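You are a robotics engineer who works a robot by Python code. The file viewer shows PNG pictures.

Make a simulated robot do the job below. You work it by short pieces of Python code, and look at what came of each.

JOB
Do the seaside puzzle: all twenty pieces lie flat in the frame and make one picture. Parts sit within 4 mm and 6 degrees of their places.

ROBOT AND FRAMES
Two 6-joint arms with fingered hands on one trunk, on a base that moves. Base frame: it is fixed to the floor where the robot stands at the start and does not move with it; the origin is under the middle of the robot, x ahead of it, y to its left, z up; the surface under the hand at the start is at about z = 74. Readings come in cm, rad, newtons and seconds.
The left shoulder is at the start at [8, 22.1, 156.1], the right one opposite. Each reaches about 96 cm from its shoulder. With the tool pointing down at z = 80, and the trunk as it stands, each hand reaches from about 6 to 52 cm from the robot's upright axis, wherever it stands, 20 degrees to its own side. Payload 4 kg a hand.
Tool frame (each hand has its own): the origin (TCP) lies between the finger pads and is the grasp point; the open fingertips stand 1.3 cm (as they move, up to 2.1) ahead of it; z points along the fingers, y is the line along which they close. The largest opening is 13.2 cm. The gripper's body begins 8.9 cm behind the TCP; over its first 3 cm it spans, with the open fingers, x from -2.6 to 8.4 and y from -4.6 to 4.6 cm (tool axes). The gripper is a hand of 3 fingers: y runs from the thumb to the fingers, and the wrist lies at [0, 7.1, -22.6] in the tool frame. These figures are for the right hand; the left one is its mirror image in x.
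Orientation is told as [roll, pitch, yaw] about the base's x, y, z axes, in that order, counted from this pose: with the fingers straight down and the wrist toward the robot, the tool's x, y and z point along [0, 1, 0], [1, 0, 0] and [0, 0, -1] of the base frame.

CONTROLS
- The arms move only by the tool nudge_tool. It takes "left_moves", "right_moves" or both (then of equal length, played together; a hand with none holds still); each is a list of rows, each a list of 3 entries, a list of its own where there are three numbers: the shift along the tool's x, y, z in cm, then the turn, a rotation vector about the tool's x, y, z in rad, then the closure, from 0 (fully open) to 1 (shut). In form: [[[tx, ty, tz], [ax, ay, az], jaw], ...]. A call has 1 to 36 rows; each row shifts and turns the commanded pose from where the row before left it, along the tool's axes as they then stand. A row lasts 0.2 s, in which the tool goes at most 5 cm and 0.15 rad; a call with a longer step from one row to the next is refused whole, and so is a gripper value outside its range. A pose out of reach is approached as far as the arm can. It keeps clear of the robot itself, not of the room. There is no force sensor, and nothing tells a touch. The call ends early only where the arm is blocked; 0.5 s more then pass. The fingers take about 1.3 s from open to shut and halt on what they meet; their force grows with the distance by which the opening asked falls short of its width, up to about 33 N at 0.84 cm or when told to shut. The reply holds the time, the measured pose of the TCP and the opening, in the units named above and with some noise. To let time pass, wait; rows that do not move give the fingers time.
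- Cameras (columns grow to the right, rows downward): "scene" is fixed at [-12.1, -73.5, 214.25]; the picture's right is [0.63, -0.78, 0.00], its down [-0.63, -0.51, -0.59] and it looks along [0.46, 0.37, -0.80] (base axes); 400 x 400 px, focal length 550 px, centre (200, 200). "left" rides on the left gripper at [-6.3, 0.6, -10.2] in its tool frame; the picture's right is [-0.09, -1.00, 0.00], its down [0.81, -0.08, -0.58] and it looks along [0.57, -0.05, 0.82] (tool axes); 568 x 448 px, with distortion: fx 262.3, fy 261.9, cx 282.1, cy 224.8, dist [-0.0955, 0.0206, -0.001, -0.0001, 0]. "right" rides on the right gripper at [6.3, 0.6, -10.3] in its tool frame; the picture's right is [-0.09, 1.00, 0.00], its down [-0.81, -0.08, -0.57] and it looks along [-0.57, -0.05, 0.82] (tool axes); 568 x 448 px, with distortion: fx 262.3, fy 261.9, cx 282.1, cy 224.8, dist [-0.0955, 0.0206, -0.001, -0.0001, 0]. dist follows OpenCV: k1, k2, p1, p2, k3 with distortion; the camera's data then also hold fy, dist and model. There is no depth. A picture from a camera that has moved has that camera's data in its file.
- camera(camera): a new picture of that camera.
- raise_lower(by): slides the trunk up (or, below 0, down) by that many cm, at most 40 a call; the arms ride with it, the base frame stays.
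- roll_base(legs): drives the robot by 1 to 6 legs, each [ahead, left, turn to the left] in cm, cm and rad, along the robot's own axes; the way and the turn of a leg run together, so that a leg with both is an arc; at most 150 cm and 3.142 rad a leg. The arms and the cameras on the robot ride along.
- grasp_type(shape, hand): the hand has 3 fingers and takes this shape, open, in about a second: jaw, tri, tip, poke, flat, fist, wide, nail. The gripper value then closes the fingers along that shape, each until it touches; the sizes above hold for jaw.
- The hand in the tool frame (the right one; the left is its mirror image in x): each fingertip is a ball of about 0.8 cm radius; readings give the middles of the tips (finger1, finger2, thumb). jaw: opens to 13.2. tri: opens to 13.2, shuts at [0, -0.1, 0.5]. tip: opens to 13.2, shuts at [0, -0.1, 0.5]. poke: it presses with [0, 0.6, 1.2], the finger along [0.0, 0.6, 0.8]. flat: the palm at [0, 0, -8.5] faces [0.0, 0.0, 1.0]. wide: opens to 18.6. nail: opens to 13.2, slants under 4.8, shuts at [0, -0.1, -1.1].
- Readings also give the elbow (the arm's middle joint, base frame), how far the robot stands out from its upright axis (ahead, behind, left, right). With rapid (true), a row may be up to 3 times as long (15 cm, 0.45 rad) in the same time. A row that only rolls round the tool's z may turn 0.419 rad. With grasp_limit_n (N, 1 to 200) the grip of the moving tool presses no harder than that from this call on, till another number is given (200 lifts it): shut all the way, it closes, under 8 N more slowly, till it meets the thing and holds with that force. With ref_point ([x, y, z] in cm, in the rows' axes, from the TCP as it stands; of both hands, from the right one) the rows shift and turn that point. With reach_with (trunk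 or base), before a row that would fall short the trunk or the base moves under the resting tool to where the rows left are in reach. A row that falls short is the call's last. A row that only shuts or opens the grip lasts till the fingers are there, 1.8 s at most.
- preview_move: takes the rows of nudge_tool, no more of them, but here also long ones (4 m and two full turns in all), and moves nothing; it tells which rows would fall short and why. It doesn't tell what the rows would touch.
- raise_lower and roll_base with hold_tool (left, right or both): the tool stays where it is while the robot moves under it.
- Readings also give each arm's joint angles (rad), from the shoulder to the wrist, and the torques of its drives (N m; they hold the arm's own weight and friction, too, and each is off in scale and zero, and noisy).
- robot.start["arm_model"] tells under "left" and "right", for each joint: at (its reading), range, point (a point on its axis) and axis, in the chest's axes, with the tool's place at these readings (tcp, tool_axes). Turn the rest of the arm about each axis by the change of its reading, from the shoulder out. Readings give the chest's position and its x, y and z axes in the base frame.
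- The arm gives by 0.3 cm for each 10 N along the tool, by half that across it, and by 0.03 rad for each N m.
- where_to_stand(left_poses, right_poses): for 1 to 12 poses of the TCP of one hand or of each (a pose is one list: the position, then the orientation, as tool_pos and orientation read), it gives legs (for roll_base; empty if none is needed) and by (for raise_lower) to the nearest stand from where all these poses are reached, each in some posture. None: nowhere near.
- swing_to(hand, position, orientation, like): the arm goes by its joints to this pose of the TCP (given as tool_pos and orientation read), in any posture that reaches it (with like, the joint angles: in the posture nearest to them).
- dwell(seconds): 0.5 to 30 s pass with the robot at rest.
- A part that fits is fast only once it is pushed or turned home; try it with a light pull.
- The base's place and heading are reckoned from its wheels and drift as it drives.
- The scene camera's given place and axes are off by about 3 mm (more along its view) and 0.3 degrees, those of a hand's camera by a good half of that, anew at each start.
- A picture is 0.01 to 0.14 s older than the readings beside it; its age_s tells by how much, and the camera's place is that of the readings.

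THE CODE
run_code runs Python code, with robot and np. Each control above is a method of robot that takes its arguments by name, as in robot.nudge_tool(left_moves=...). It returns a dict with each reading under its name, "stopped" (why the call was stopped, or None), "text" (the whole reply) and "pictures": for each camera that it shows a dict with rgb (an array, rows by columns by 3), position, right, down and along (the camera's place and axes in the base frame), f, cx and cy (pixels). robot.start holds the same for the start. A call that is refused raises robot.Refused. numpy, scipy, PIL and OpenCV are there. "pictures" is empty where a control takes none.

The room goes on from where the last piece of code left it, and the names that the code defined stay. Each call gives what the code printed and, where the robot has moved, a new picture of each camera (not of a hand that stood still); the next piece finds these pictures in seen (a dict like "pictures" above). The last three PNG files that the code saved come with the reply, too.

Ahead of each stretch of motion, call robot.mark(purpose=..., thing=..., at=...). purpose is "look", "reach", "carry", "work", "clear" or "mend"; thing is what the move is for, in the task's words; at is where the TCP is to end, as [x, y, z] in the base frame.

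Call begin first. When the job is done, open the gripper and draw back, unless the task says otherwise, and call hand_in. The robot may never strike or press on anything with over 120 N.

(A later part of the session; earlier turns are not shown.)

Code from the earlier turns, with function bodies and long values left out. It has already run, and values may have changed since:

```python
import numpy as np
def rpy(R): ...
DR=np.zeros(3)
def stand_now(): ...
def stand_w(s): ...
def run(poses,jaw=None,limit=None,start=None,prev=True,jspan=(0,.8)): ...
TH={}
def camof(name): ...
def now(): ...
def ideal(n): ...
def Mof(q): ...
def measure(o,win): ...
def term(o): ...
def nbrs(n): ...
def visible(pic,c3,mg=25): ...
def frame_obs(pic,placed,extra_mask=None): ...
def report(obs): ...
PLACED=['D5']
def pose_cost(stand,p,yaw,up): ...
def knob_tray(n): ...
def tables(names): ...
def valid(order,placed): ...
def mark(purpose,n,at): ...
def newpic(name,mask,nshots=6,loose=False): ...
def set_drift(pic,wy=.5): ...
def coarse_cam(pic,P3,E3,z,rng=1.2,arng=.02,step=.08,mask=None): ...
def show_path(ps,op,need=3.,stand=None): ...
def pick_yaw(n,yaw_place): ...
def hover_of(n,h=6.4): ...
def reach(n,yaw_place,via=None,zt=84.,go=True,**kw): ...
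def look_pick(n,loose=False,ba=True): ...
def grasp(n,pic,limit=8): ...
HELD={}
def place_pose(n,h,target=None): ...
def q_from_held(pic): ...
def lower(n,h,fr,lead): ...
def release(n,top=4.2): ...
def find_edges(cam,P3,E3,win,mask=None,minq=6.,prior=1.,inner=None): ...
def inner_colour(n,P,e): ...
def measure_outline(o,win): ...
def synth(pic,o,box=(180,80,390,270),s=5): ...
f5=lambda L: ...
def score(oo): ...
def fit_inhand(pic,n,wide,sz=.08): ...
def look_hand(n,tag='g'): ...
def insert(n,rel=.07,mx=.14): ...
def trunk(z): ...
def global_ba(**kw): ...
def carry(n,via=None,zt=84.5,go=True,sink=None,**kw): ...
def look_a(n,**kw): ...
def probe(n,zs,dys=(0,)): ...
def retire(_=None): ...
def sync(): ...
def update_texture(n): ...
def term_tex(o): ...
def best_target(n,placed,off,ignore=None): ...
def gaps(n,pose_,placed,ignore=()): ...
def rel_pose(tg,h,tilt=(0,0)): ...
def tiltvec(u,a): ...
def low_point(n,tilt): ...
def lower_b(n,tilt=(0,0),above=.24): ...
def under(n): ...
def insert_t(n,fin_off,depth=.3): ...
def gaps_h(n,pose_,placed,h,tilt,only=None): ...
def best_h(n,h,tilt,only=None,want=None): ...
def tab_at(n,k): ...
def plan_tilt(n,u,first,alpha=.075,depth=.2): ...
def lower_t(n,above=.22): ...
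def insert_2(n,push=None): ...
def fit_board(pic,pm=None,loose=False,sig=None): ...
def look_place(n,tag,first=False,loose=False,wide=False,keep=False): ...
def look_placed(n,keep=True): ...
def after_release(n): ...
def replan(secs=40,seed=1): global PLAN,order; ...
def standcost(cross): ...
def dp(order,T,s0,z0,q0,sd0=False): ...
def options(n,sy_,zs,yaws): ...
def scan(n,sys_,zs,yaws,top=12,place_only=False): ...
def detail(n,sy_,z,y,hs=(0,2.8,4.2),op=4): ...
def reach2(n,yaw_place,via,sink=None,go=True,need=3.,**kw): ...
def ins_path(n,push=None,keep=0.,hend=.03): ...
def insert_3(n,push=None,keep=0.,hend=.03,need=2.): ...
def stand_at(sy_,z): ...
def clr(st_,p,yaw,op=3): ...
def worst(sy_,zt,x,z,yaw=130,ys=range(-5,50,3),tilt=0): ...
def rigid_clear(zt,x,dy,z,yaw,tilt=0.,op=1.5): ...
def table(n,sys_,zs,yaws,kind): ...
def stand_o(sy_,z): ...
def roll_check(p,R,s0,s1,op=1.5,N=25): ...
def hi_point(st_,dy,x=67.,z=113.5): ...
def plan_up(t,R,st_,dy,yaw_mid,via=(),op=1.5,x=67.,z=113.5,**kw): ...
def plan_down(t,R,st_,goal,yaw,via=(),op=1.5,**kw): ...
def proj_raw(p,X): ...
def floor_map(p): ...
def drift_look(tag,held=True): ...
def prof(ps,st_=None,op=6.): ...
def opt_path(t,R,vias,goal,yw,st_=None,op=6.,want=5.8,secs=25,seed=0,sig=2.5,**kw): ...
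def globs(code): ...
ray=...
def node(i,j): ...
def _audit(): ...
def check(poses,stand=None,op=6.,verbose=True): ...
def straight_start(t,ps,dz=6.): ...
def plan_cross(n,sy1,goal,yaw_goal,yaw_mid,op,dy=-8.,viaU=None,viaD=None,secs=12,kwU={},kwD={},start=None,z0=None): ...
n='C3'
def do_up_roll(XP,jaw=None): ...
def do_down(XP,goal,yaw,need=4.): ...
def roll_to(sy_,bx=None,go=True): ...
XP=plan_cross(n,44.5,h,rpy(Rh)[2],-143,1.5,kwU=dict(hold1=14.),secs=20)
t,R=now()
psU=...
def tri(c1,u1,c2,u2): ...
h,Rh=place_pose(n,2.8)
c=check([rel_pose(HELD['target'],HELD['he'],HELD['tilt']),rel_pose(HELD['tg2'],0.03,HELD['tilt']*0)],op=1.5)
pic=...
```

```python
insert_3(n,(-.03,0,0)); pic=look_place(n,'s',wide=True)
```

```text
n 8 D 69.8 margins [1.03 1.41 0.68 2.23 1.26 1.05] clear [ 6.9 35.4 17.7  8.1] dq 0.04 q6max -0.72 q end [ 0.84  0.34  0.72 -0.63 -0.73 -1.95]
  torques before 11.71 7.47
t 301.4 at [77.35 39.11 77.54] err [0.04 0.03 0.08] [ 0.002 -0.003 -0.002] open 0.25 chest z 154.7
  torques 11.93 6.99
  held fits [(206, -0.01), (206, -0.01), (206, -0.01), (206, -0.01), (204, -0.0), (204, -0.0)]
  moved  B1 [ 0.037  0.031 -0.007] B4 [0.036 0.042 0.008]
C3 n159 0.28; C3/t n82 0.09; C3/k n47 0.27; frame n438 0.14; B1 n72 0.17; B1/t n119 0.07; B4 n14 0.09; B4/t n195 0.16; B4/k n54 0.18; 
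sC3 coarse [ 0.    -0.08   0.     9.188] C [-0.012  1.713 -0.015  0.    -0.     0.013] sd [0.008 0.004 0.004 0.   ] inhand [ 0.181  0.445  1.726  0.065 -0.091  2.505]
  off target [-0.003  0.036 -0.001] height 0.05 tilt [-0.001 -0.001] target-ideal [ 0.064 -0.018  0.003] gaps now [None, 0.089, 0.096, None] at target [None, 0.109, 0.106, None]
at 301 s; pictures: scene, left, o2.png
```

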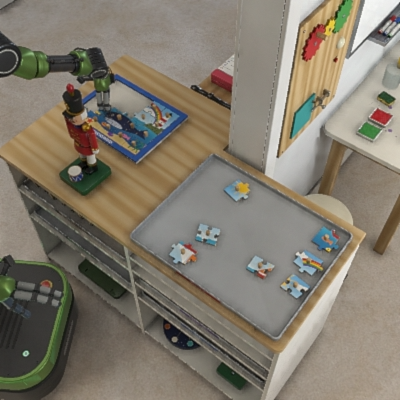

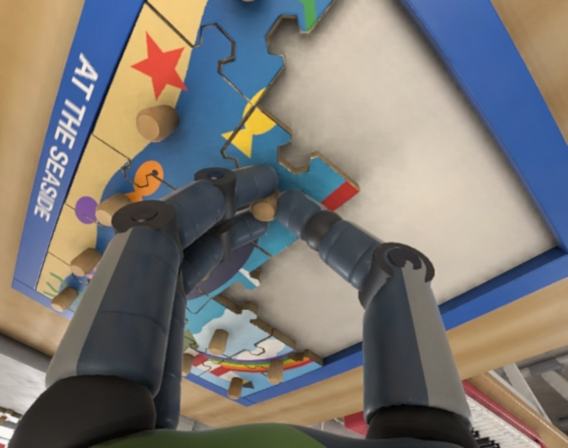

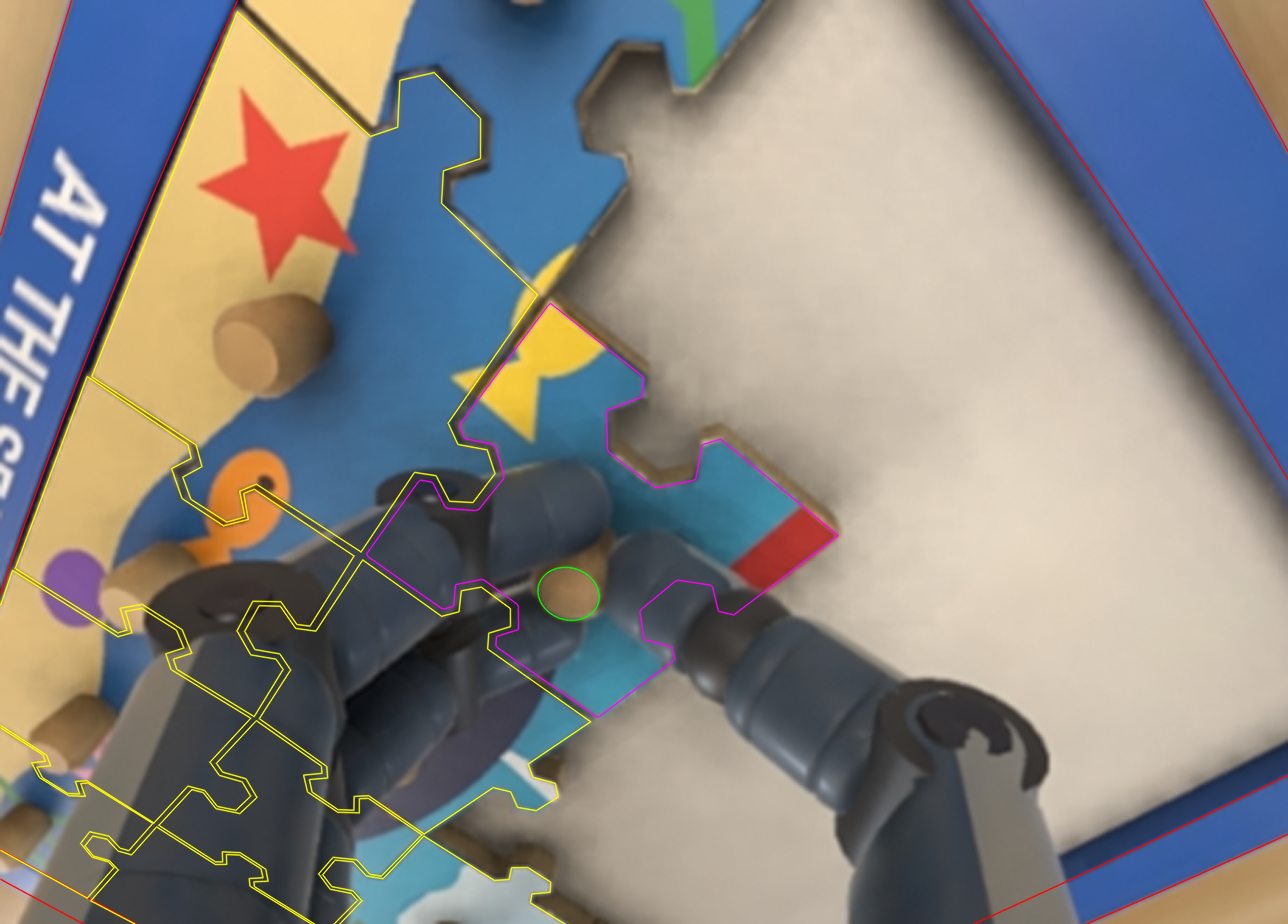

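```python
release(n); after_release(n)
Y2=range(-135,-70,5)
table('C2',[-9,-7,-5,-3],[138,135,132,129],Y2,'place'); table('C2',[-9,-7,-5,-3],[154.6],Y2,'pick')
Y2=range(-150,-95,5)
table('B5',[-9,-7,-5,-3],[132,129,126],Y2,'place'); table('B5',[-9,-7,-5,-3],[135,132,129,126],Y2,'pick')
```

```text
moved  A3 [0.035 0.029 0.001] B1 [ 0.044 -0.005 -0.012] B4 [ 0.035  0.041 -0.001] C3 [0.086 0.03  0.   ]
frame n441 0.12; B1 n73 0.13; B1/t n195 0.06; B4/t n211 0.11; B4/k n55 0.20; C3 n155 0.29; C3/t n186 0.07; C3/k n55 0.20; 
rC3 C [ 0.116  1.607  0.147  0.001 -0.     0.014] piece-ideal [0.148 0.047 0.003] height 0.01+-0.02 tilt [ 0.003 -0.001] gaps [None, 0.072, 0.081, None]
release shift in tool [ 0.027 -0.087] 0.0
D5 -0.01 -0.00 +0.008  D4 -0.01 -0.01 +0.008  B2 -0.03 -0.02 +0.003  C1 -0.02 -0.06 -0.002  A1 -0.04 +0.01 -0.005  A4 +0.00 -0.04 +0.001  D3 -0.04 -0.00 +0.012  A3 +0.06 -0.05 +0.000  B1 +0.08 -0.07 -0.021  B3 +0.01 +0.08 +0.003  B4 +0.07 -0.05 +0.020  D1 -0.01 -0.08 +0.003  C3 +0.15 +0.05 +0.003
C2 place dl -24  yaws [-135, -130, -125, -120, -115, -110, -105, -100, -95, -90, -85, -80, -75]
z 138 sy  -7   -   1.6  1.0  0.9   -    -    -    -    -    -    -    -    - 
z 138 sy  -5   -   2.3  1.8  1.4  0.9  0.7  0.9   -    -    -    -    -    - 
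z 138 sy  -3   -    -    -    -   1.8  1.4  1.0  0.7  0.8   -    -    -    - 
z 135 sy  -9   -   2.7  1.5  1.0  0.8  0.9   -    -    -    -    -    -    - 
z 135 sy  -7   -    -    -   1.9  1.5  1.0  0.7  0.8   -    -    -    -    - 
z 135 sy  -5   -    -    -    -    -   2.0  1.6  1.2  0.9  0.7   -    -    - 
z 135 sy  -3   -    -    -    -    -    -    -    -   1.9  1.5  1.1  0.9   - 
z 132 sy  -9   -    -    -   2.1  1.5  1.1  0.7  0.6  0.8   -    -    -    - 
z 132 sy  -7   -    -    -    -    -   2.2  1.7  1.3  1.0  0.7  0.7   -    - 
z 132 sy  -5   -    -    -    -    -    -    -    -   2.1  1.6  1.4  1.2  0.9
z 132 sy  -3   -    -    -    -    -    -    -    -    -    -    -   2.3  2.1
z 129 sy  -9   -    -    -    -    -   2.0  1.5  1.1  0.7  0.5  0.6  0.8   - 
z 129 sy  -7   -    -    -    -    -    -    -   2.3  1.8  1.4  1.1  1.0  0.9
z 129 sy  -5   -    -    -    -    -    -    -    -    -    -   2.3  2.1  1.9
C2 pick dl -24  yaws [-135, -130, -125, -120, -115, -110, -105, -100, -95, -90, -85, -80, -75]
z 154.6 sy  -9  0.0  0.0  0.0  0.0  0.0  0.0  0.0  0.0  0.2  0.4  0.5   -    - 
z 154.6 sy  -7  0.0  0.0  0.0  0.0  0.0  0.0  0.0  0.1  0.3  0.4  0.6   -    - 
z 154.6 sy  -5  0.0  0.0  0.0  0.0  0.0  0.0  0.0  0.2  0.4  0.5   -    -    - 
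z 154.6 sy  -3  0.0  0.0  0.0  0.0  0.0  0.0  0.1  0.3  0.4  0.6   -    -    - 
B5 place dl -0  yaws [-150, -145, -140, -135, -130, -125, -120, -115, -110, -105, -100]
z 132 sy  -5   -    -    -   2.8  1.7   -    -    -    -    -    - 
z 132 sy  -3   -    -    -    -    -   2.6  2.1  1.6   -    -    - 
z 129 sy  -7   -    -    -    -   1.9  1.4  1.1   -    -    -    - 
z 129 sy  -5   -    -    -    -    -   2.5  2.1  1.6  1.2  1.1   - 
z 129 sy  -3   -    -    -    -    -    -    -    -   2.5  2.2  1.8
z 126 sy  -9   -    -    -    -   1.8  1.1  0.9   -    -    -    - 
z 126 sy  -7   -    -    -    -   2.5  2.0  1.6  1.2  0.9  0.9   - 
z 126 sy  -5   -    -    -    -    -    -    -   2.1  2.0  1.9  1.8
B5 pick dl -0  yaws [-150, -145, -140, -135, -130, -125, -120, -115, -110, -105, -100]
z 135 sy  -9  0.0  0.0  0.0  0.0  0.0  0.2  0.5   -    -    -    - 
z 135 sy  -7  0.0  0.0  0.0  0.0  0.0  0.1  0.6  1.0   -    -    - 
z 135 sy  -5  0.0  0.0  0.0  0.1  0.4  0.6  1.1   -    -    -    - 
z 135 sy  -3  0.1  0.3  0.6  0.8   -    -    -    -    -    -    - 
z 132 sy  -9  0.0  0.0  0.0  0.1  0.4   -    -    -    -    -    - 
z 132 sy  -7  0.0  0.0  0.0  0.0  0.3  0.5   -    -    -    -    - 
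z 132 sy  -5  0.0  0.0  0.0  0.0  0.2  0.4   -    -    -    -    - 
z 132 sy  -3  0.0  0.0  0.0  0.1  0.4  0.9  1.4   -    -    -    - 
z 129 sy  -9  0.0  0.0  0.2  0.4   -    -    -    -    -    -    - 
z 129 sy  -7  0.0  0.0  0.1  0.4   -    -    -    -    -    -    - 
z 129 sy  -5  0.0  0.0  0.0  0.3  0.6   -    -    -    -    -    - 
z 129 sy  -3  0.0  0.0  0.0  0.2  0.4   -    -    -    -    -    - 
z 126 sy  -9  0.0  0.2  0.5   -    -    -    -    -    -    -    - 
z 126 sy  -7  0.0  0.2  0.4   -    -    -    -    -    -    -    - 
z 126 sy  -5  0.0  0.1  0.4   -    -    -    -    -    -    -    - 
z 126 sy  -3  0.0  0.0  0.3  0.5   -    -    -    -    -    -    -
at 304 s; pictures: scene, left, o3.png
```

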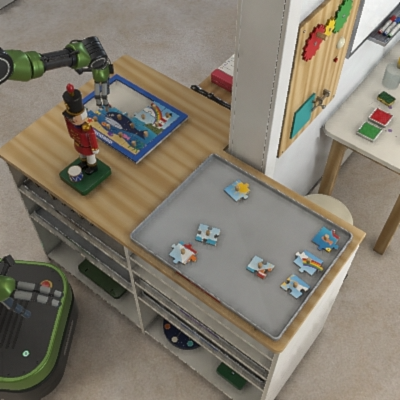

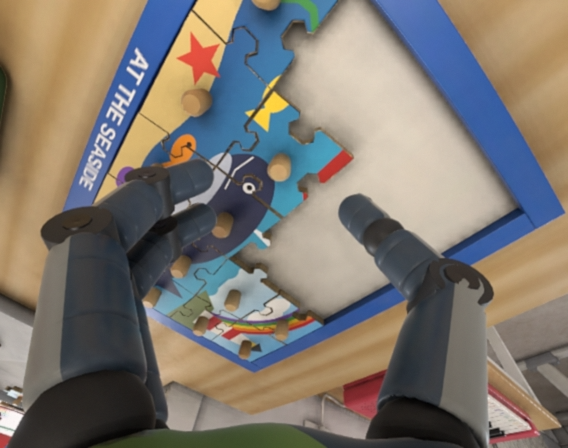

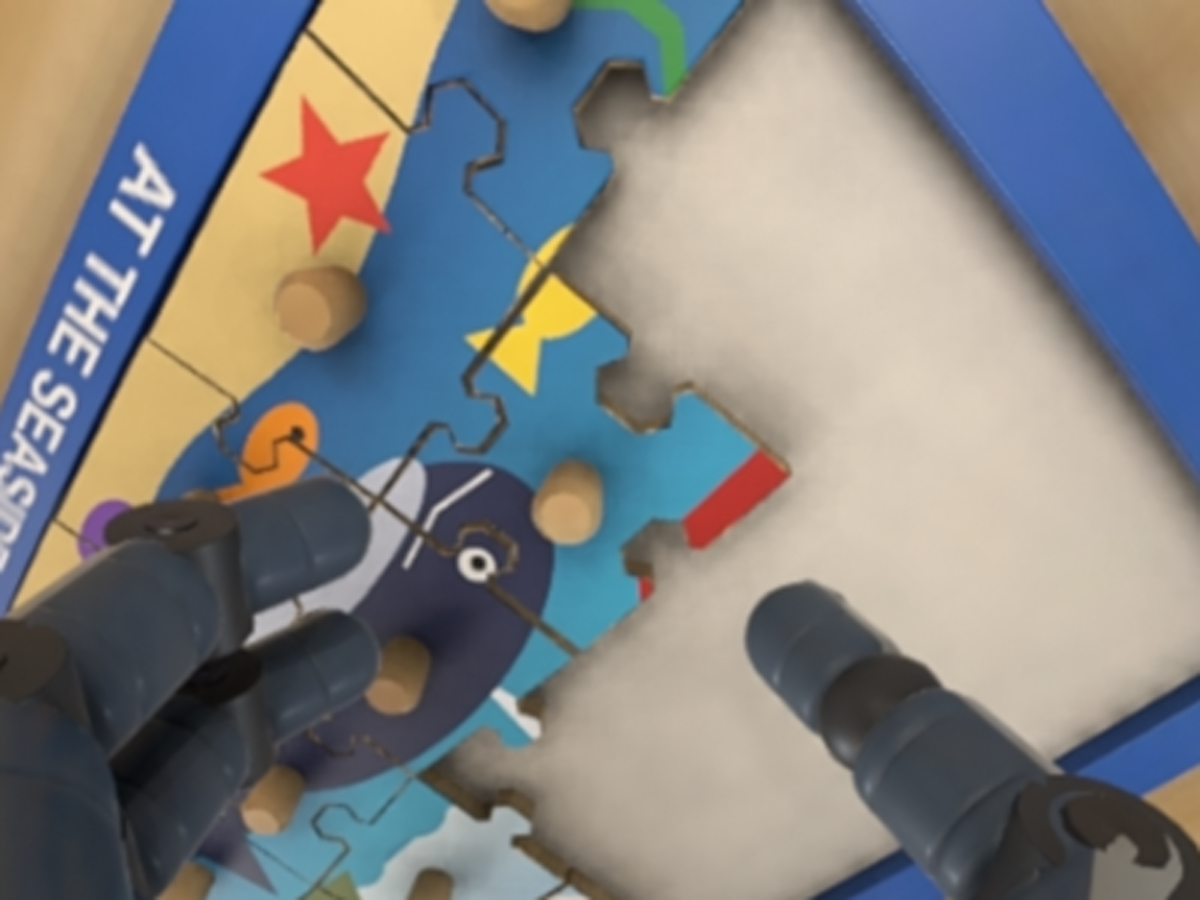

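```python
n='C2'; YP=np.radians(-95)
XP=plan_cross(n,-7.,hover_of(n),pick_yaw(n,YP),-143,6.,dy=-6.)
print(np.array([p for p,_ in XP['psU']]).round(0).tolist())
```

```text
UP tries 66 via [[72.2, 38.5, 94.9]] len 36 tilt 0.00 n 10 D 65.2 margins [1.04 1.1  0.24 2.26 0.17 0.56] clear [ 6.6 35.4 23.1  2.9] dq 0.20 q6max -0.93 q end [ 0.64 -0.02  2.33 -0.6  -1.84 -2.44]
[6.9 6.7 6.6 7.  7.9 8.8 9.3 8.4 8.8 9.5]
ROLL [ 6.1 19.4 33.3  3.6]
DOWN tries 101 via [[61.7, -15.7, 92.2]] len 35 tilt 0.00 n 11 D 62.0 margins [1.24 1.03 0.28 2.14 0.13 0.66] clear [28.8 19.9 21.1  1.3] dq 0.20 q6max -1.80 q end [ 0.42  0.    1.28 -0.43 -1.85 -0.67]
[29.8 30.1 30.3 29.6 28.9 28.8 29.3 30.2 30.2 30.3 30.4]
[[77.0, 39.0, 83.0], [76.0, 39.0, 85.0], [74.0, 39.0, 89.0], [73.0, 39.0, 93.0], [71.0, 38.0, 97.0], [70.0, 38.0, 102.0], [68.0, 38.0, 106.0], [67.0, 38.0, 110.0], [65.0, 37.0, 113.0], [65.0, 37.0, 115.0]]
at 304 s; pictures: none, as the robot has not moved
```

```python
mark('reach',n,hover_of(n,2)); do_up_roll(XP,.55); do_down(XP,hover_of(n),pick_yaw(n,YP)); pic=look_pick(n,loose=True); print(DR,stand_w(stand_now()))
```

```text
t 307.0 at [ 64.48  37.45 115.13] err [-0.32  0.18  0.13] [-0.01  -0.003 -0.005] open 5.9 chest z 154.5
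roll dx 0.7 dy -51.6 leg 43.7 -27.53 heading -0.9952
t 310.6 base [6.77, -12.99, -1.02] stand_w [  7.597 -12.314  -1.004 154.67 ] tcp [63.9, -14.45, 115.05]
n 11 D 62.3 margins [1.23 1.04 0.27 2.14 0.14 0.65] clear [28.8 20.4 21.1  1.4] dq 0.20 q6max -1.80 q end [ 0.44  0.02  1.27 -0.43 -1.84 -0.67]
t 313.5 at [ 57.35 -20.5   81.37] err [-0.33  0.2  -0.18] [-0.001 -0.003 -0.002] open 5.9 chest z 154.63
BA 12s size [5.806 6.209] g [0.136] z [75.152] mount [0.213 0.004 0.174 0.002 0.004 0.002] F [79.695 34.034 -0.006] Fz [75.725] Fdim [11.679 15.582  1.982  0.758] c [0.063] Wz [75.799] sd c [0.009] sd g [0.003]
hC2 coarse [-0.4    0.48  -0.005 24.933] C [ 1.358  0.86  -0.078  0.003 -0.004  0.02 ] tex 176 K [0.02 0.01]
C2 n281 0.11; D2 n147 0.15; C2/k n53 0.30; 
knob in tool [-0.1  -0.25  6.34]
[ 1.01320592 -0.13063888  0.0172203 ] (np.float64(7.933826817837528), np.float64(-12.883360408275454), np.float64(-1.000414323319751), np.float64(154.63))
at 313 s; pictures: scene, right, left, o1.png
```

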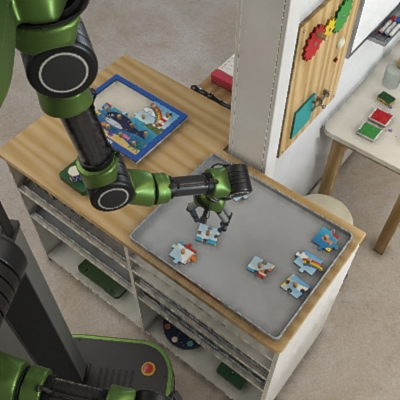

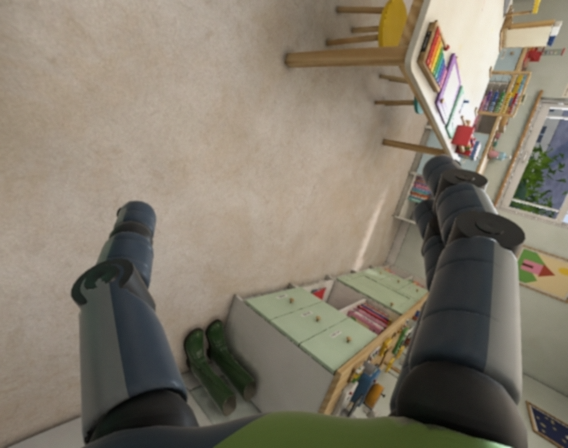

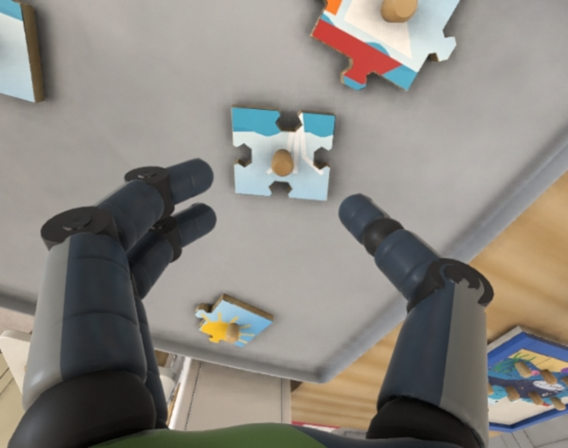

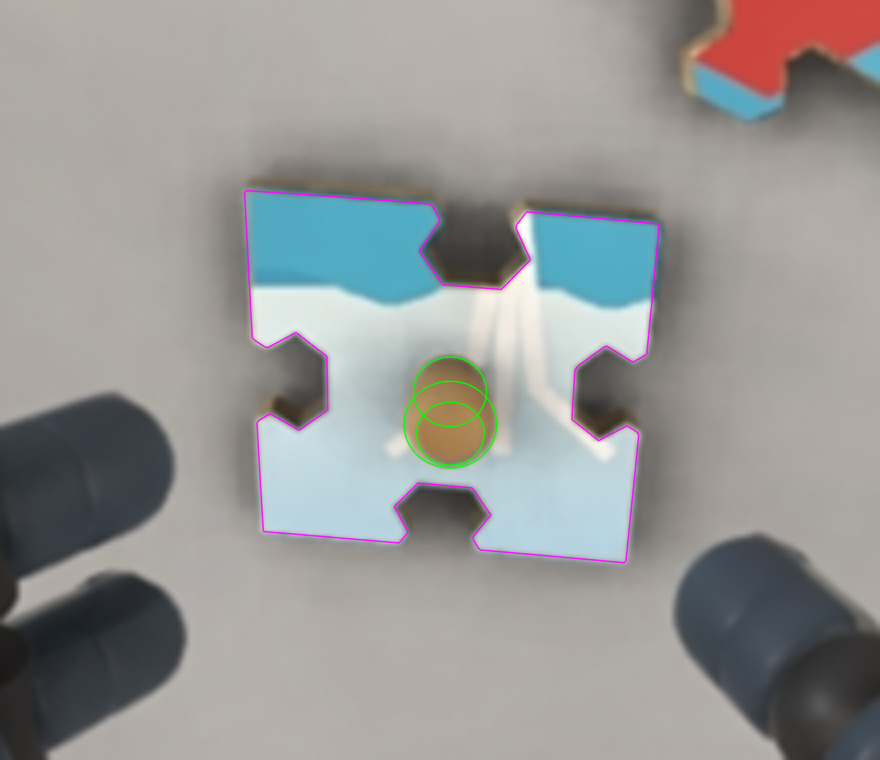

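```python
grasp(n,pic)
t,R=now(); h,Rh=place_pose(n,2.8); print(h,np.degrees(rpy(Rh)))
for zt in (135,133.5,132,130.5): probe(n,[zt])
ps=carry(n,via=[[t[0]+.5,t[1]+.5,86],[72,8,101]],sink=132.5,go=False)
```

```text
n 5 D 65.5 margins [1.42 1.17 1.04 2.43 0.19 2.34] clear [30.9 24.8 16.7  3.5] dq 0.05 q6max -1.70 q end [ 0.45  0.06  1.07 -0.42 -1.7  -0.62]
t 317.2 grip 0.15 [[-1.21, 1.26, 0.46], [1.23, 0.74, 0.48], [0.03, -0.92, 0.43]] torques 6.45 6.5
  held fits [(224, -0.08), (223, -0.08), (222, -0.08), (222, -0.09), (222, -0.08), (222, -0.08)]
C2 n150 0.15; C2/t n111 0.13; C2/k n45 0.23; 
inhand [ 0.051  0.428  1.842  0.015 -0.015  1.648]
[82.10396969 33.20261539 80.51409725] [ -0.76792789  -0.9421451  -95.77133859]
dy 0 z 135 n 2 D 71.4 margins [0.27 1.34 0.46 2.21 0.92 0.93] clear [ 6.2 22.6 17.4 18.9] dq 0.20 q6max -0.97 q end [ 1.59  0.82  0.49 -0.65 -0.97 -1.97]
dy 0 z 133.5 n 2 D 70.7 margins [0.27 1.38 0.58 2.24 0.87 0.89] clear [ 5.6 22.6 17.4 18.6] dq 0.16 q6max -1.03 q end [ 1.59  0.79  0.61 -0.62 -1.03 -2.03]
dy 0 z 132 n 2 D 70.0 margins [0.27 1.4  0.66 2.27 0.83 0.86] clear [ 4.7 22.6 17.4 18.5] dq 0.13 q6max -1.09 q end [ 1.59  0.76  0.7  -0.6  -1.09 -2.07]
dy 0 z 130.5 n 2 D 69.3 margins [0.27 1.41 0.73 2.28 0.79 0.84] clear [ 4.  22.6 17.4 18.4] dq 0.11 q6max -1.13 q end [ 1.59  0.75  0.77 -0.58 -1.13 -2.11]
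n 18 D 68.6 margins [0.27 1.04 0.8  2.15 0.14 0.88] clear [12.  11.3 18.2  1.5] dq 0.18 q6max -1.15 q end [ 1.59  0.72  0.84 -0.58 -1.15 -2.12]
tilt 0.08
n 2 D 69.0 margins [0.27 1.42 0.77 2.29 0.85 0.88] clear [ 5.1 22.6 20.2 18.5] dq 0.00 q6max -1.16 q end [ 1.59  0.74  0.8  -0.57 -1.16 -2.12]
at 317 s; pictures: scene, left, o1.png
```

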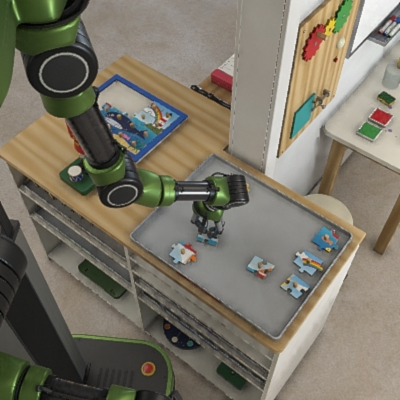

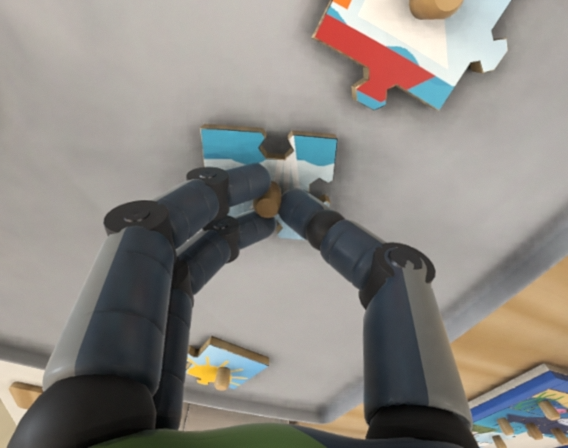

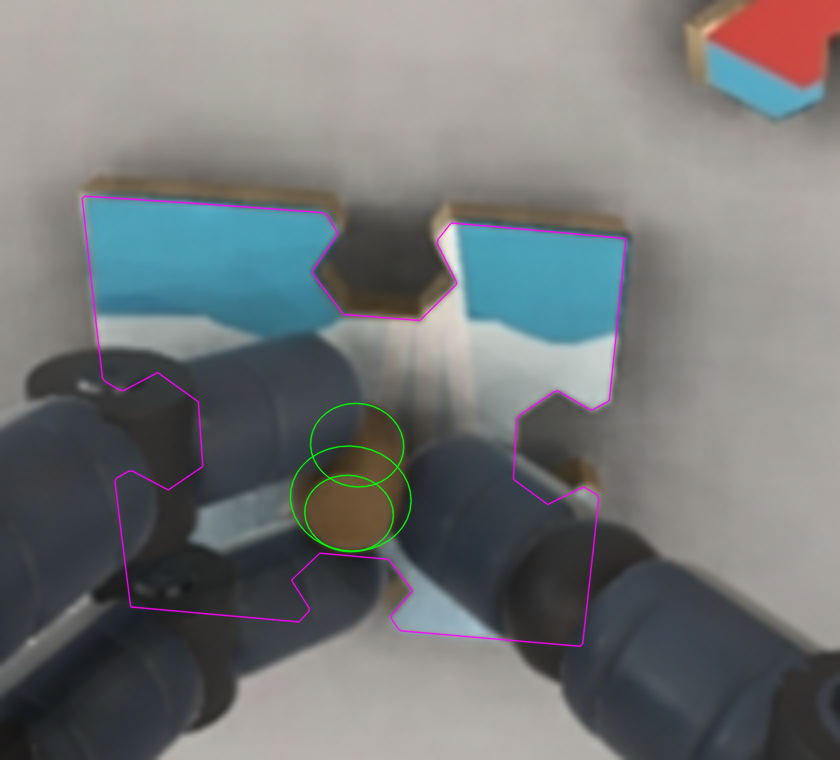

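```python
ps=carry(n,via=[[t[0]+.5,t[1]+.5,86],[72,8,101]],sink=131.3); pic=look_a(n,loose=True); print(DR)
for u,f in [((-1,.3),[2]),((.3,-1),[1])]: plan_tilt(n,u,f,.05,.2)
```

```text
n 18 D 68.1 margins [0.27 1.04 0.85 2.15 0.14 0.86] clear [12.1 11.3 18.2  1.5] dq 0.18 q6max -1.19 q end [ 1.59  0.72  0.88 -0.57 -1.19 -2.14]
tilt 0.08
n 2 D 68.5 margins [0.27 1.43 0.81 2.3  0.82 0.85] clear [ 4.6 22.6 20.2 18.4] dq 0.00 q6max -1.19 q end [ 1.59  0.74  0.85 -0.57 -1.19 -2.15]
t 322.3 at [ 82.13  32.99 103.99] err [ 0.03 -0.21  0.15] [ 0.004 -0.001 -0.   ] open 0.01 chest z 154.7
trunk 131.27 tcp [82.14, 33.04, 80.6]
  held fits [(194, 0.02), (194, -0.0), (194, 0.0), (194, -0.0), (194, 0.01), (194, 0.0)]
  moved  A4 [-0.019 -0.038 -0.004]
C2 n151 0.22; C2/t n107 0.14; C2/k n47 0.30; frame n353 0.08; D3/t n145 0.06; B1 n67 0.15; B1/t n257 0.09; B1/k n44 0.11; 
aC2 coarse [ 0.    -0.16   0.    11.145] C [ 0.44   1.411 -0.073  0.001  0.     0.016] sd [0.009 0.012 0.004 0.001] inhand [ 0.121  0.45   1.835  0.054 -0.017  1.59 ]
  off target [ 0.07  -0.129 -0.051] height 3.03 tilt [ 0.057 -0.021] target-ideal [ 0.036 -0.056 -0.006] gaps now [None, -0.076, 0.042, None] at target [None, 0.025, 0.023, None]
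[1.00826869 0.03108584 0.01685674]
  stage 1 [ 0.036 -0.062 -0.008] gap 0.024 stage 2 [-0.082  0.013  0.003] gap 0.121 he 0.62 lp 0.18 floor room 0.44 others tabs over top [np.float64(-0.05)]
  stage 1 [ 0.021 -0.058 -0.002] gap 0.025 stage 2 [ 0.119 -0.146 -0.007] gap 0.114 he 0.62 lp 0.19 floor room 0.43 others tabs over top [np.float64(-0.02)]
at 326 s; pictures: scene, right, left, o2.png
```

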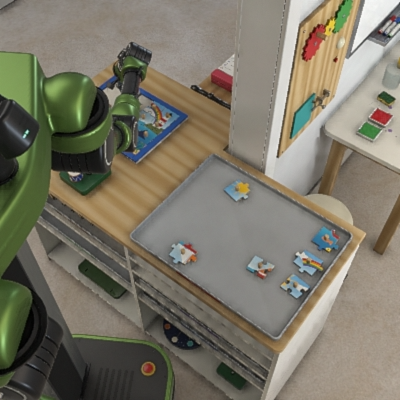

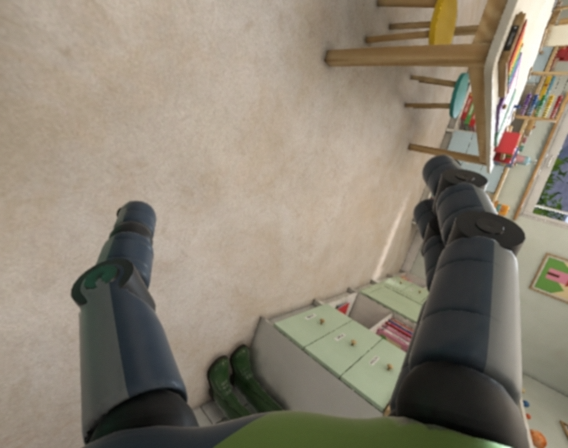

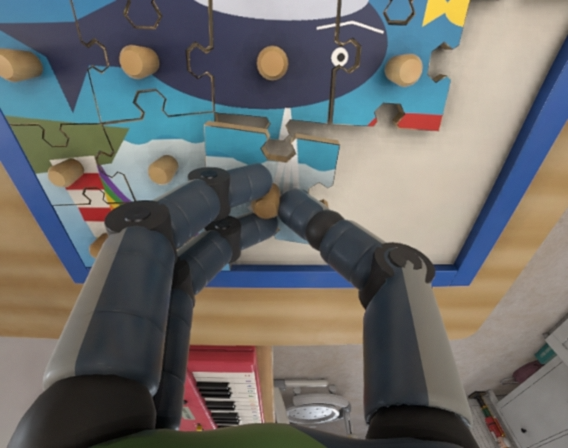

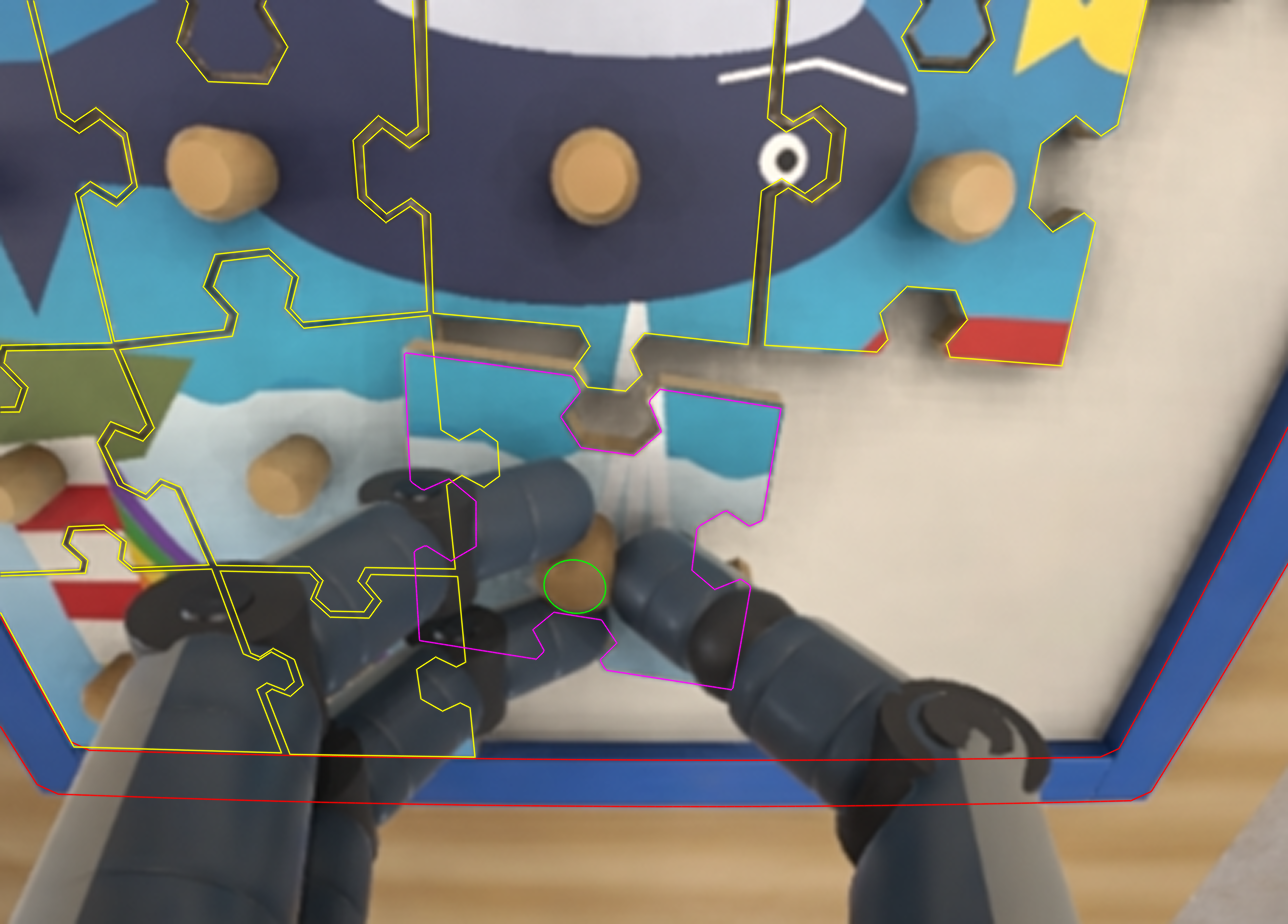

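```python
pic=look_place(n,'a2',wide=True); print('  '.join('%s %+.2f %+.2f %+.3f'%(m,*(TH['W'+m]-ideal(m))) for m in PLACED))
HELD['now']=now()
for u,f,al,de in [((-1,.7),[2],.075,.18),((-1,1),[2],.075,.18),((-1,1),[2],.06,.15),((.7,-1),[1],.075,.18),((1,-1),[1],.075,.18),((1,-1),[1],.06,.15)]:
    print(u,al,end=''); plan_tilt(n,u,f,al,de); c=check([rel_pose(HELD['target'],HELD['he'],HELD['tilt']),rel_pose(HELD['tg2'],0.03,HELD['tilt']*0)],op=1.5,verbose=False); print('     D %.1f cl %.1f'%(c['D'],c['cl'][0]))
```

```text
held fits [(196, -0.0), (196, -0.0), (195, 0.02), (195, 0.02), (195, 0.0), (195, 0.0)]
C2 n151 0.23; C2/t n107 0.14; C2/k n47 0.28; frame n353 0.09; D3/t n147 0.07; B1 n67 0.18; B1/t n257 0.09; B1/k n44 0.10; 
a2C2 coarse [ 0.    0.    0.   11.68] C [ 0.44   1.411 -0.073  0.     0.     0.016] sd [0.008 0.01  0.003 0.   ] inhand [ 0.121  0.451  1.835  0.053 -0.017  1.589]
  off target [ 0.07  -0.129 -0.052] height 3.03 tilt [ 0.056 -0.021] target-ideal [ 0.037 -0.056 -0.006] gaps now [None, -0.076, 0.041, None] at target [None, 0.025, 0.023, None]
D5 -0.01 -0.00 +0.008  D4 +0.01 -0.03 +0.005  B2 -0.01 -0.02 -0.001  C1 -0.02 -0.06 -0.002  A1 -0.05 -0.01 -0.003  A4 -0.02 -0.08 -0.003  D3 -0.03 -0.00 +0.012  A3 +0.06 -0.05 +0.000  B1 +0.09 -0.05 -0.023  B3 +0.01 +0.07 +0.003  B4 +0.06 -0.05 +0.020  D1 -0.01 -0.07 +0.003  C3 +0.16 +0.07 +0.003
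(-1, 0.7) 0.075  stage 1 [ 0.037 -0.066 -0.008] gap 0.023 stage 2 [-0.081  0.013  0.003] gap 0.122 he 0.69 lp 0.30 floor room 0.38 others tabs over top [np.float64(0.09)]
     D 70.1 cl 3.1
(-1, 1) 0.075  stage 1 [ 0.044 -0.069 -0.008] gap 0.017 stage 2 [-0.081  0.013  0.003] gap 0.122 he 0.67 lp 0.31 floor room 0.36 others tabs over top [np.float64(0.1)]
     D 70.1 cl 3.2
(-1, 1) 0.06  stage 1 [ 0.037 -0.066 -0.008] gap 0.023 stage 2 [-0.081  0.013  0.003] gap 0.122 he 0.67 lp 0.25 floor room 0.42 others tabs over top [np.float64(0.07)]
     D 70.1 cl 3.5
(0.7, -1) 0.075  stage 1 [ 0.003 -0.012 -0.002] gap 0.060 stage 2 [ 0.119 -0.146 -0.007] gap 0.115 he 0.67 lp 0.30 floor room 0.36 others tabs over top [np.float64(0.1)]
     D 70.1 cl 4.5
(1, -1) 0.075  stage 1 [-0.002 -0.064  0.001] gap 0.022 stage 2 [ 0.119 -0.146 -0.007] gap 0.115 he 0.65 lp 0.30 floor room 0.34 others tabs over top [np.float64(0.1)]
     D 70.3 cl 4.5
(1, -1) 0.06  stage 1 [ 0.002 -0.065  0.001] gap 0.024 stage 2 [ 0.119 -0.146 -0.007] gap 0.115 he 0.65 lp 0.24 floor room 0.41 others tabs over top [np.float64(0.07)]
     D 70.2 cl 4.5
at 326 s; pictures: o2.png
```

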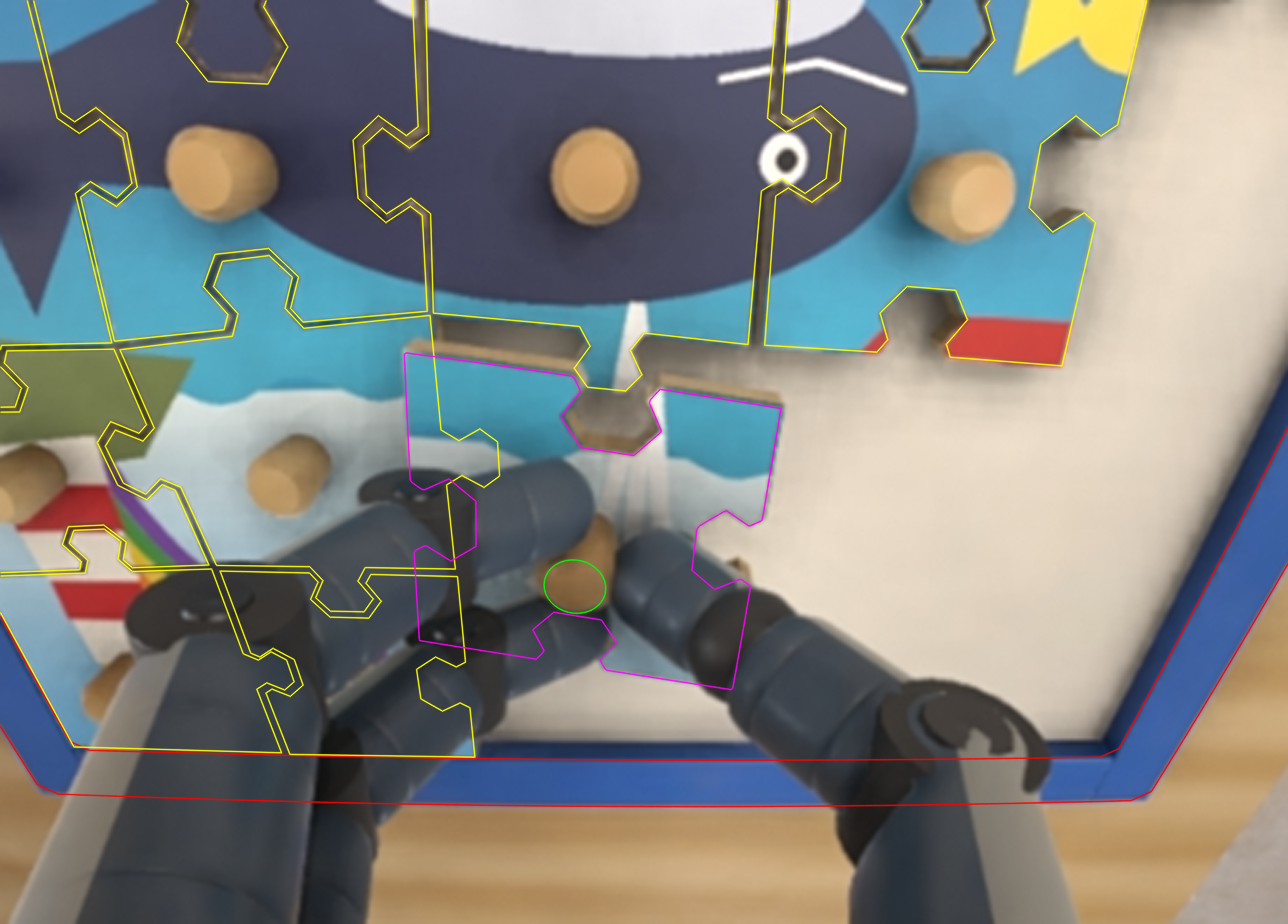

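```python
def plan_two(n,u,first,alpha,depth,mix=.12):
    plan_tilt(n,u,first,alpha,depth); tg1,g1=best_h(n,HELD['he'],HELD['tilt'],only=first)
    HELD['target']=tg1*(1-mix)+HELD['tg2']*mix; print('  stage 1 on the first side alone',(HELD['target']-ideal(n)).round(3),'gap %.3f'%g1)
plan_two(n,(-1,1),[2],.075,.18); lower_t(n); pic=look_place(n,'b',wide=True); plan_two(n,*HELD['plan']); under(n)
```

```text
stage 1 [ 0.044 -0.069 -0.008] gap 0.017 stage 2 [-0.081  0.013  0.003] gap 0.122 he 0.67 lp 0.31 floor room 0.36 others tabs over top [np.float64(0.1)]
  stage 1 on the first side alone [ 0.095 -0.127 -0.006] gap 0.115
n 4 D 69.2 margins [0.24 1.41 0.75 2.34 0.81 0.87] clear [ 3.3 23.6 19.  18.2] dq 0.06 q6max -1.17 q end [ 1.63  0.76  0.78 -0.48 -1.17 -2.11]
t 326.9 at [82.02 33.48 78.69] err [ 0.03  0.26 -0.18] [-0.001  0.    -0.001] open 0.17 chest z 131.26
  torques 20.53 8.67
  held fits [(209, 0.0), (209, 0.0), (208, 0.0), (208, 0.0), (208, -0.0), (208, -0.0)]
C2 n149 0.15; C2/t n106 0.13; C2/k n47 0.42; frame n324 0.09; D3/t n160 0.09; B1 n36 0.13; B1/t n255 0.10; B1/k n55 0.15; 
bC2 coarse [0.08  0.16  0.    9.063] C [0.345 1.281 0.031 0.001 0.001 0.017] sd [0.007 0.009 0.003 0.   ] inhand [ 0.128  0.457  1.836  0.047 -0.019  1.589]
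  off target [-0.01   0.05   0.002] height 1.26 tilt [-0.061 -0.053] target-ideal [ 0.042 -0.056 -0.006] gaps now [None, 0.047, -0.02, None] at target [None, 0.024, 0.022, None]
  stage 1 [ 0.048 -0.071 -0.008] gap 0.016 stage 2 [-0.076  0.014  0.003] gap 0.121 he 0.67 lp 0.31 floor room 0.36 others tabs over top [np.float64(0.1)]
  stage 1 on the first side alone [ 0.1   -0.127 -0.006] gap 0.115
  underside off target [-0.031  0.079  0.002] lowest point over neighbours 0.23 gaps [None, 0.005, 0.036, None]
at 327 s; pictures: scene, left, o2.png
```

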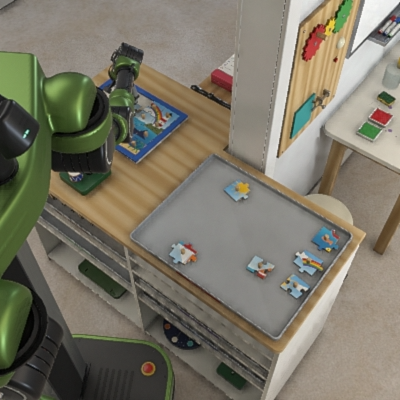

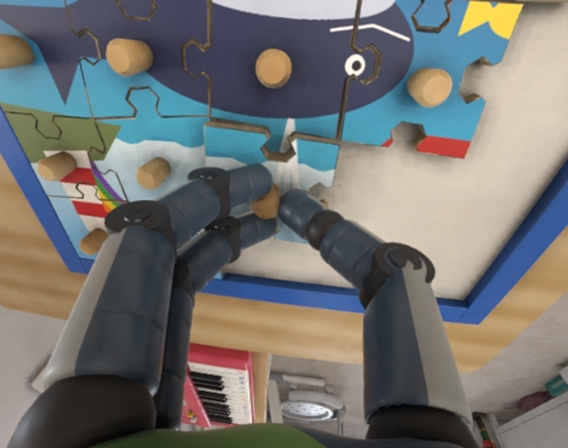

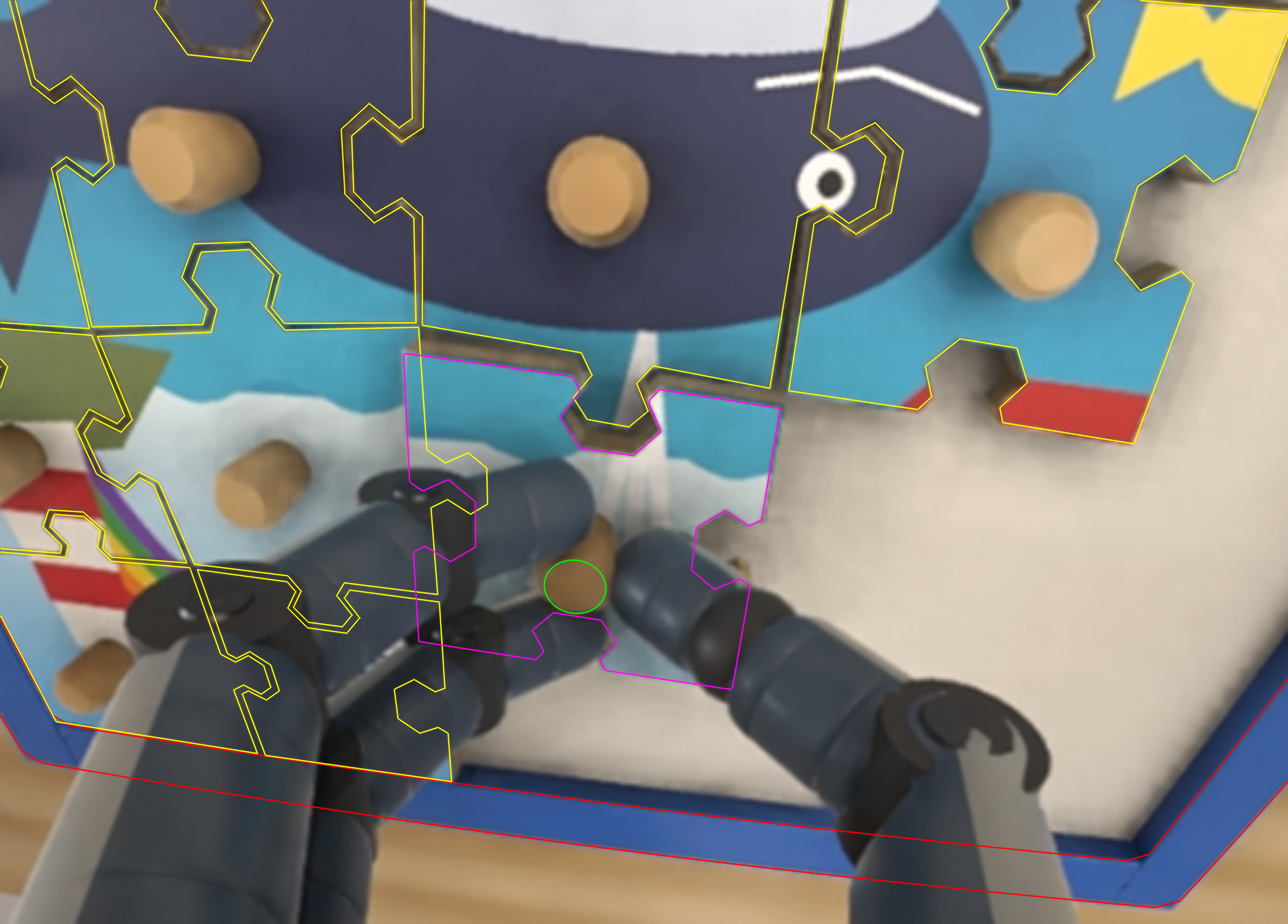

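```python
insert_3(n,(.02,-.07,0)); pic=look_place(n,'s',wide=True)
```

```text
n 8 D 70.2 margins [0.24 1.37 0.64 2.28 0.85 0.9 ] clear [ 3.3 23.3 17.5 18.8] dq 0.03 q6max -1.14 q end [ 1.6   0.79  0.68 -0.58 -1.14 -2.04]
  torques before 20.53 8.67
t 329.1 at [81.91 33.29 77.79] err [-0.14  0.01  0.18] [-0.001 -0.003 -0.004] open 0.08 chest z 131.41
  torques 16.68 5.78
  held fits [(194, 0.25), (193, 0.24), (192, 0.24), (190, 0.23), (187, 0.22), (183, 0.21)]
  moved  D3 [ 0.011 -0.041  0.004] B1 [-0.154 -0.042  0.006] C3 [-0.101 -0.082 -0.024]
C2 n142 0.19; C2/t n97 0.15; C2/k n46 0.23; frame n316 0.10; D3/t n158 0.06; B1 n9 0.15; B1/t n246 0.11; B1/k n47 0.13; 
sC2 coarse [-0.16  -0.08   0.    10.195] C [ 0.388  1.329 -0.034 -0.001  0.003  0.02 ] sd [0.009 0.013 0.004 0.001] inhand [ 0.166  0.665  1.585 -0.133 -0.032  1.558]
  off target [ 0.013 -0.077 -0.035] height 0.5 tilt [-0.182 -0.011] target-ideal [-0.047 -0.074  0.005] gaps now [None, -0.06, 0.059, None] at target [None, 0.075, 0.071, None]
at 329 s; pictures: scene, left, o2.png
```

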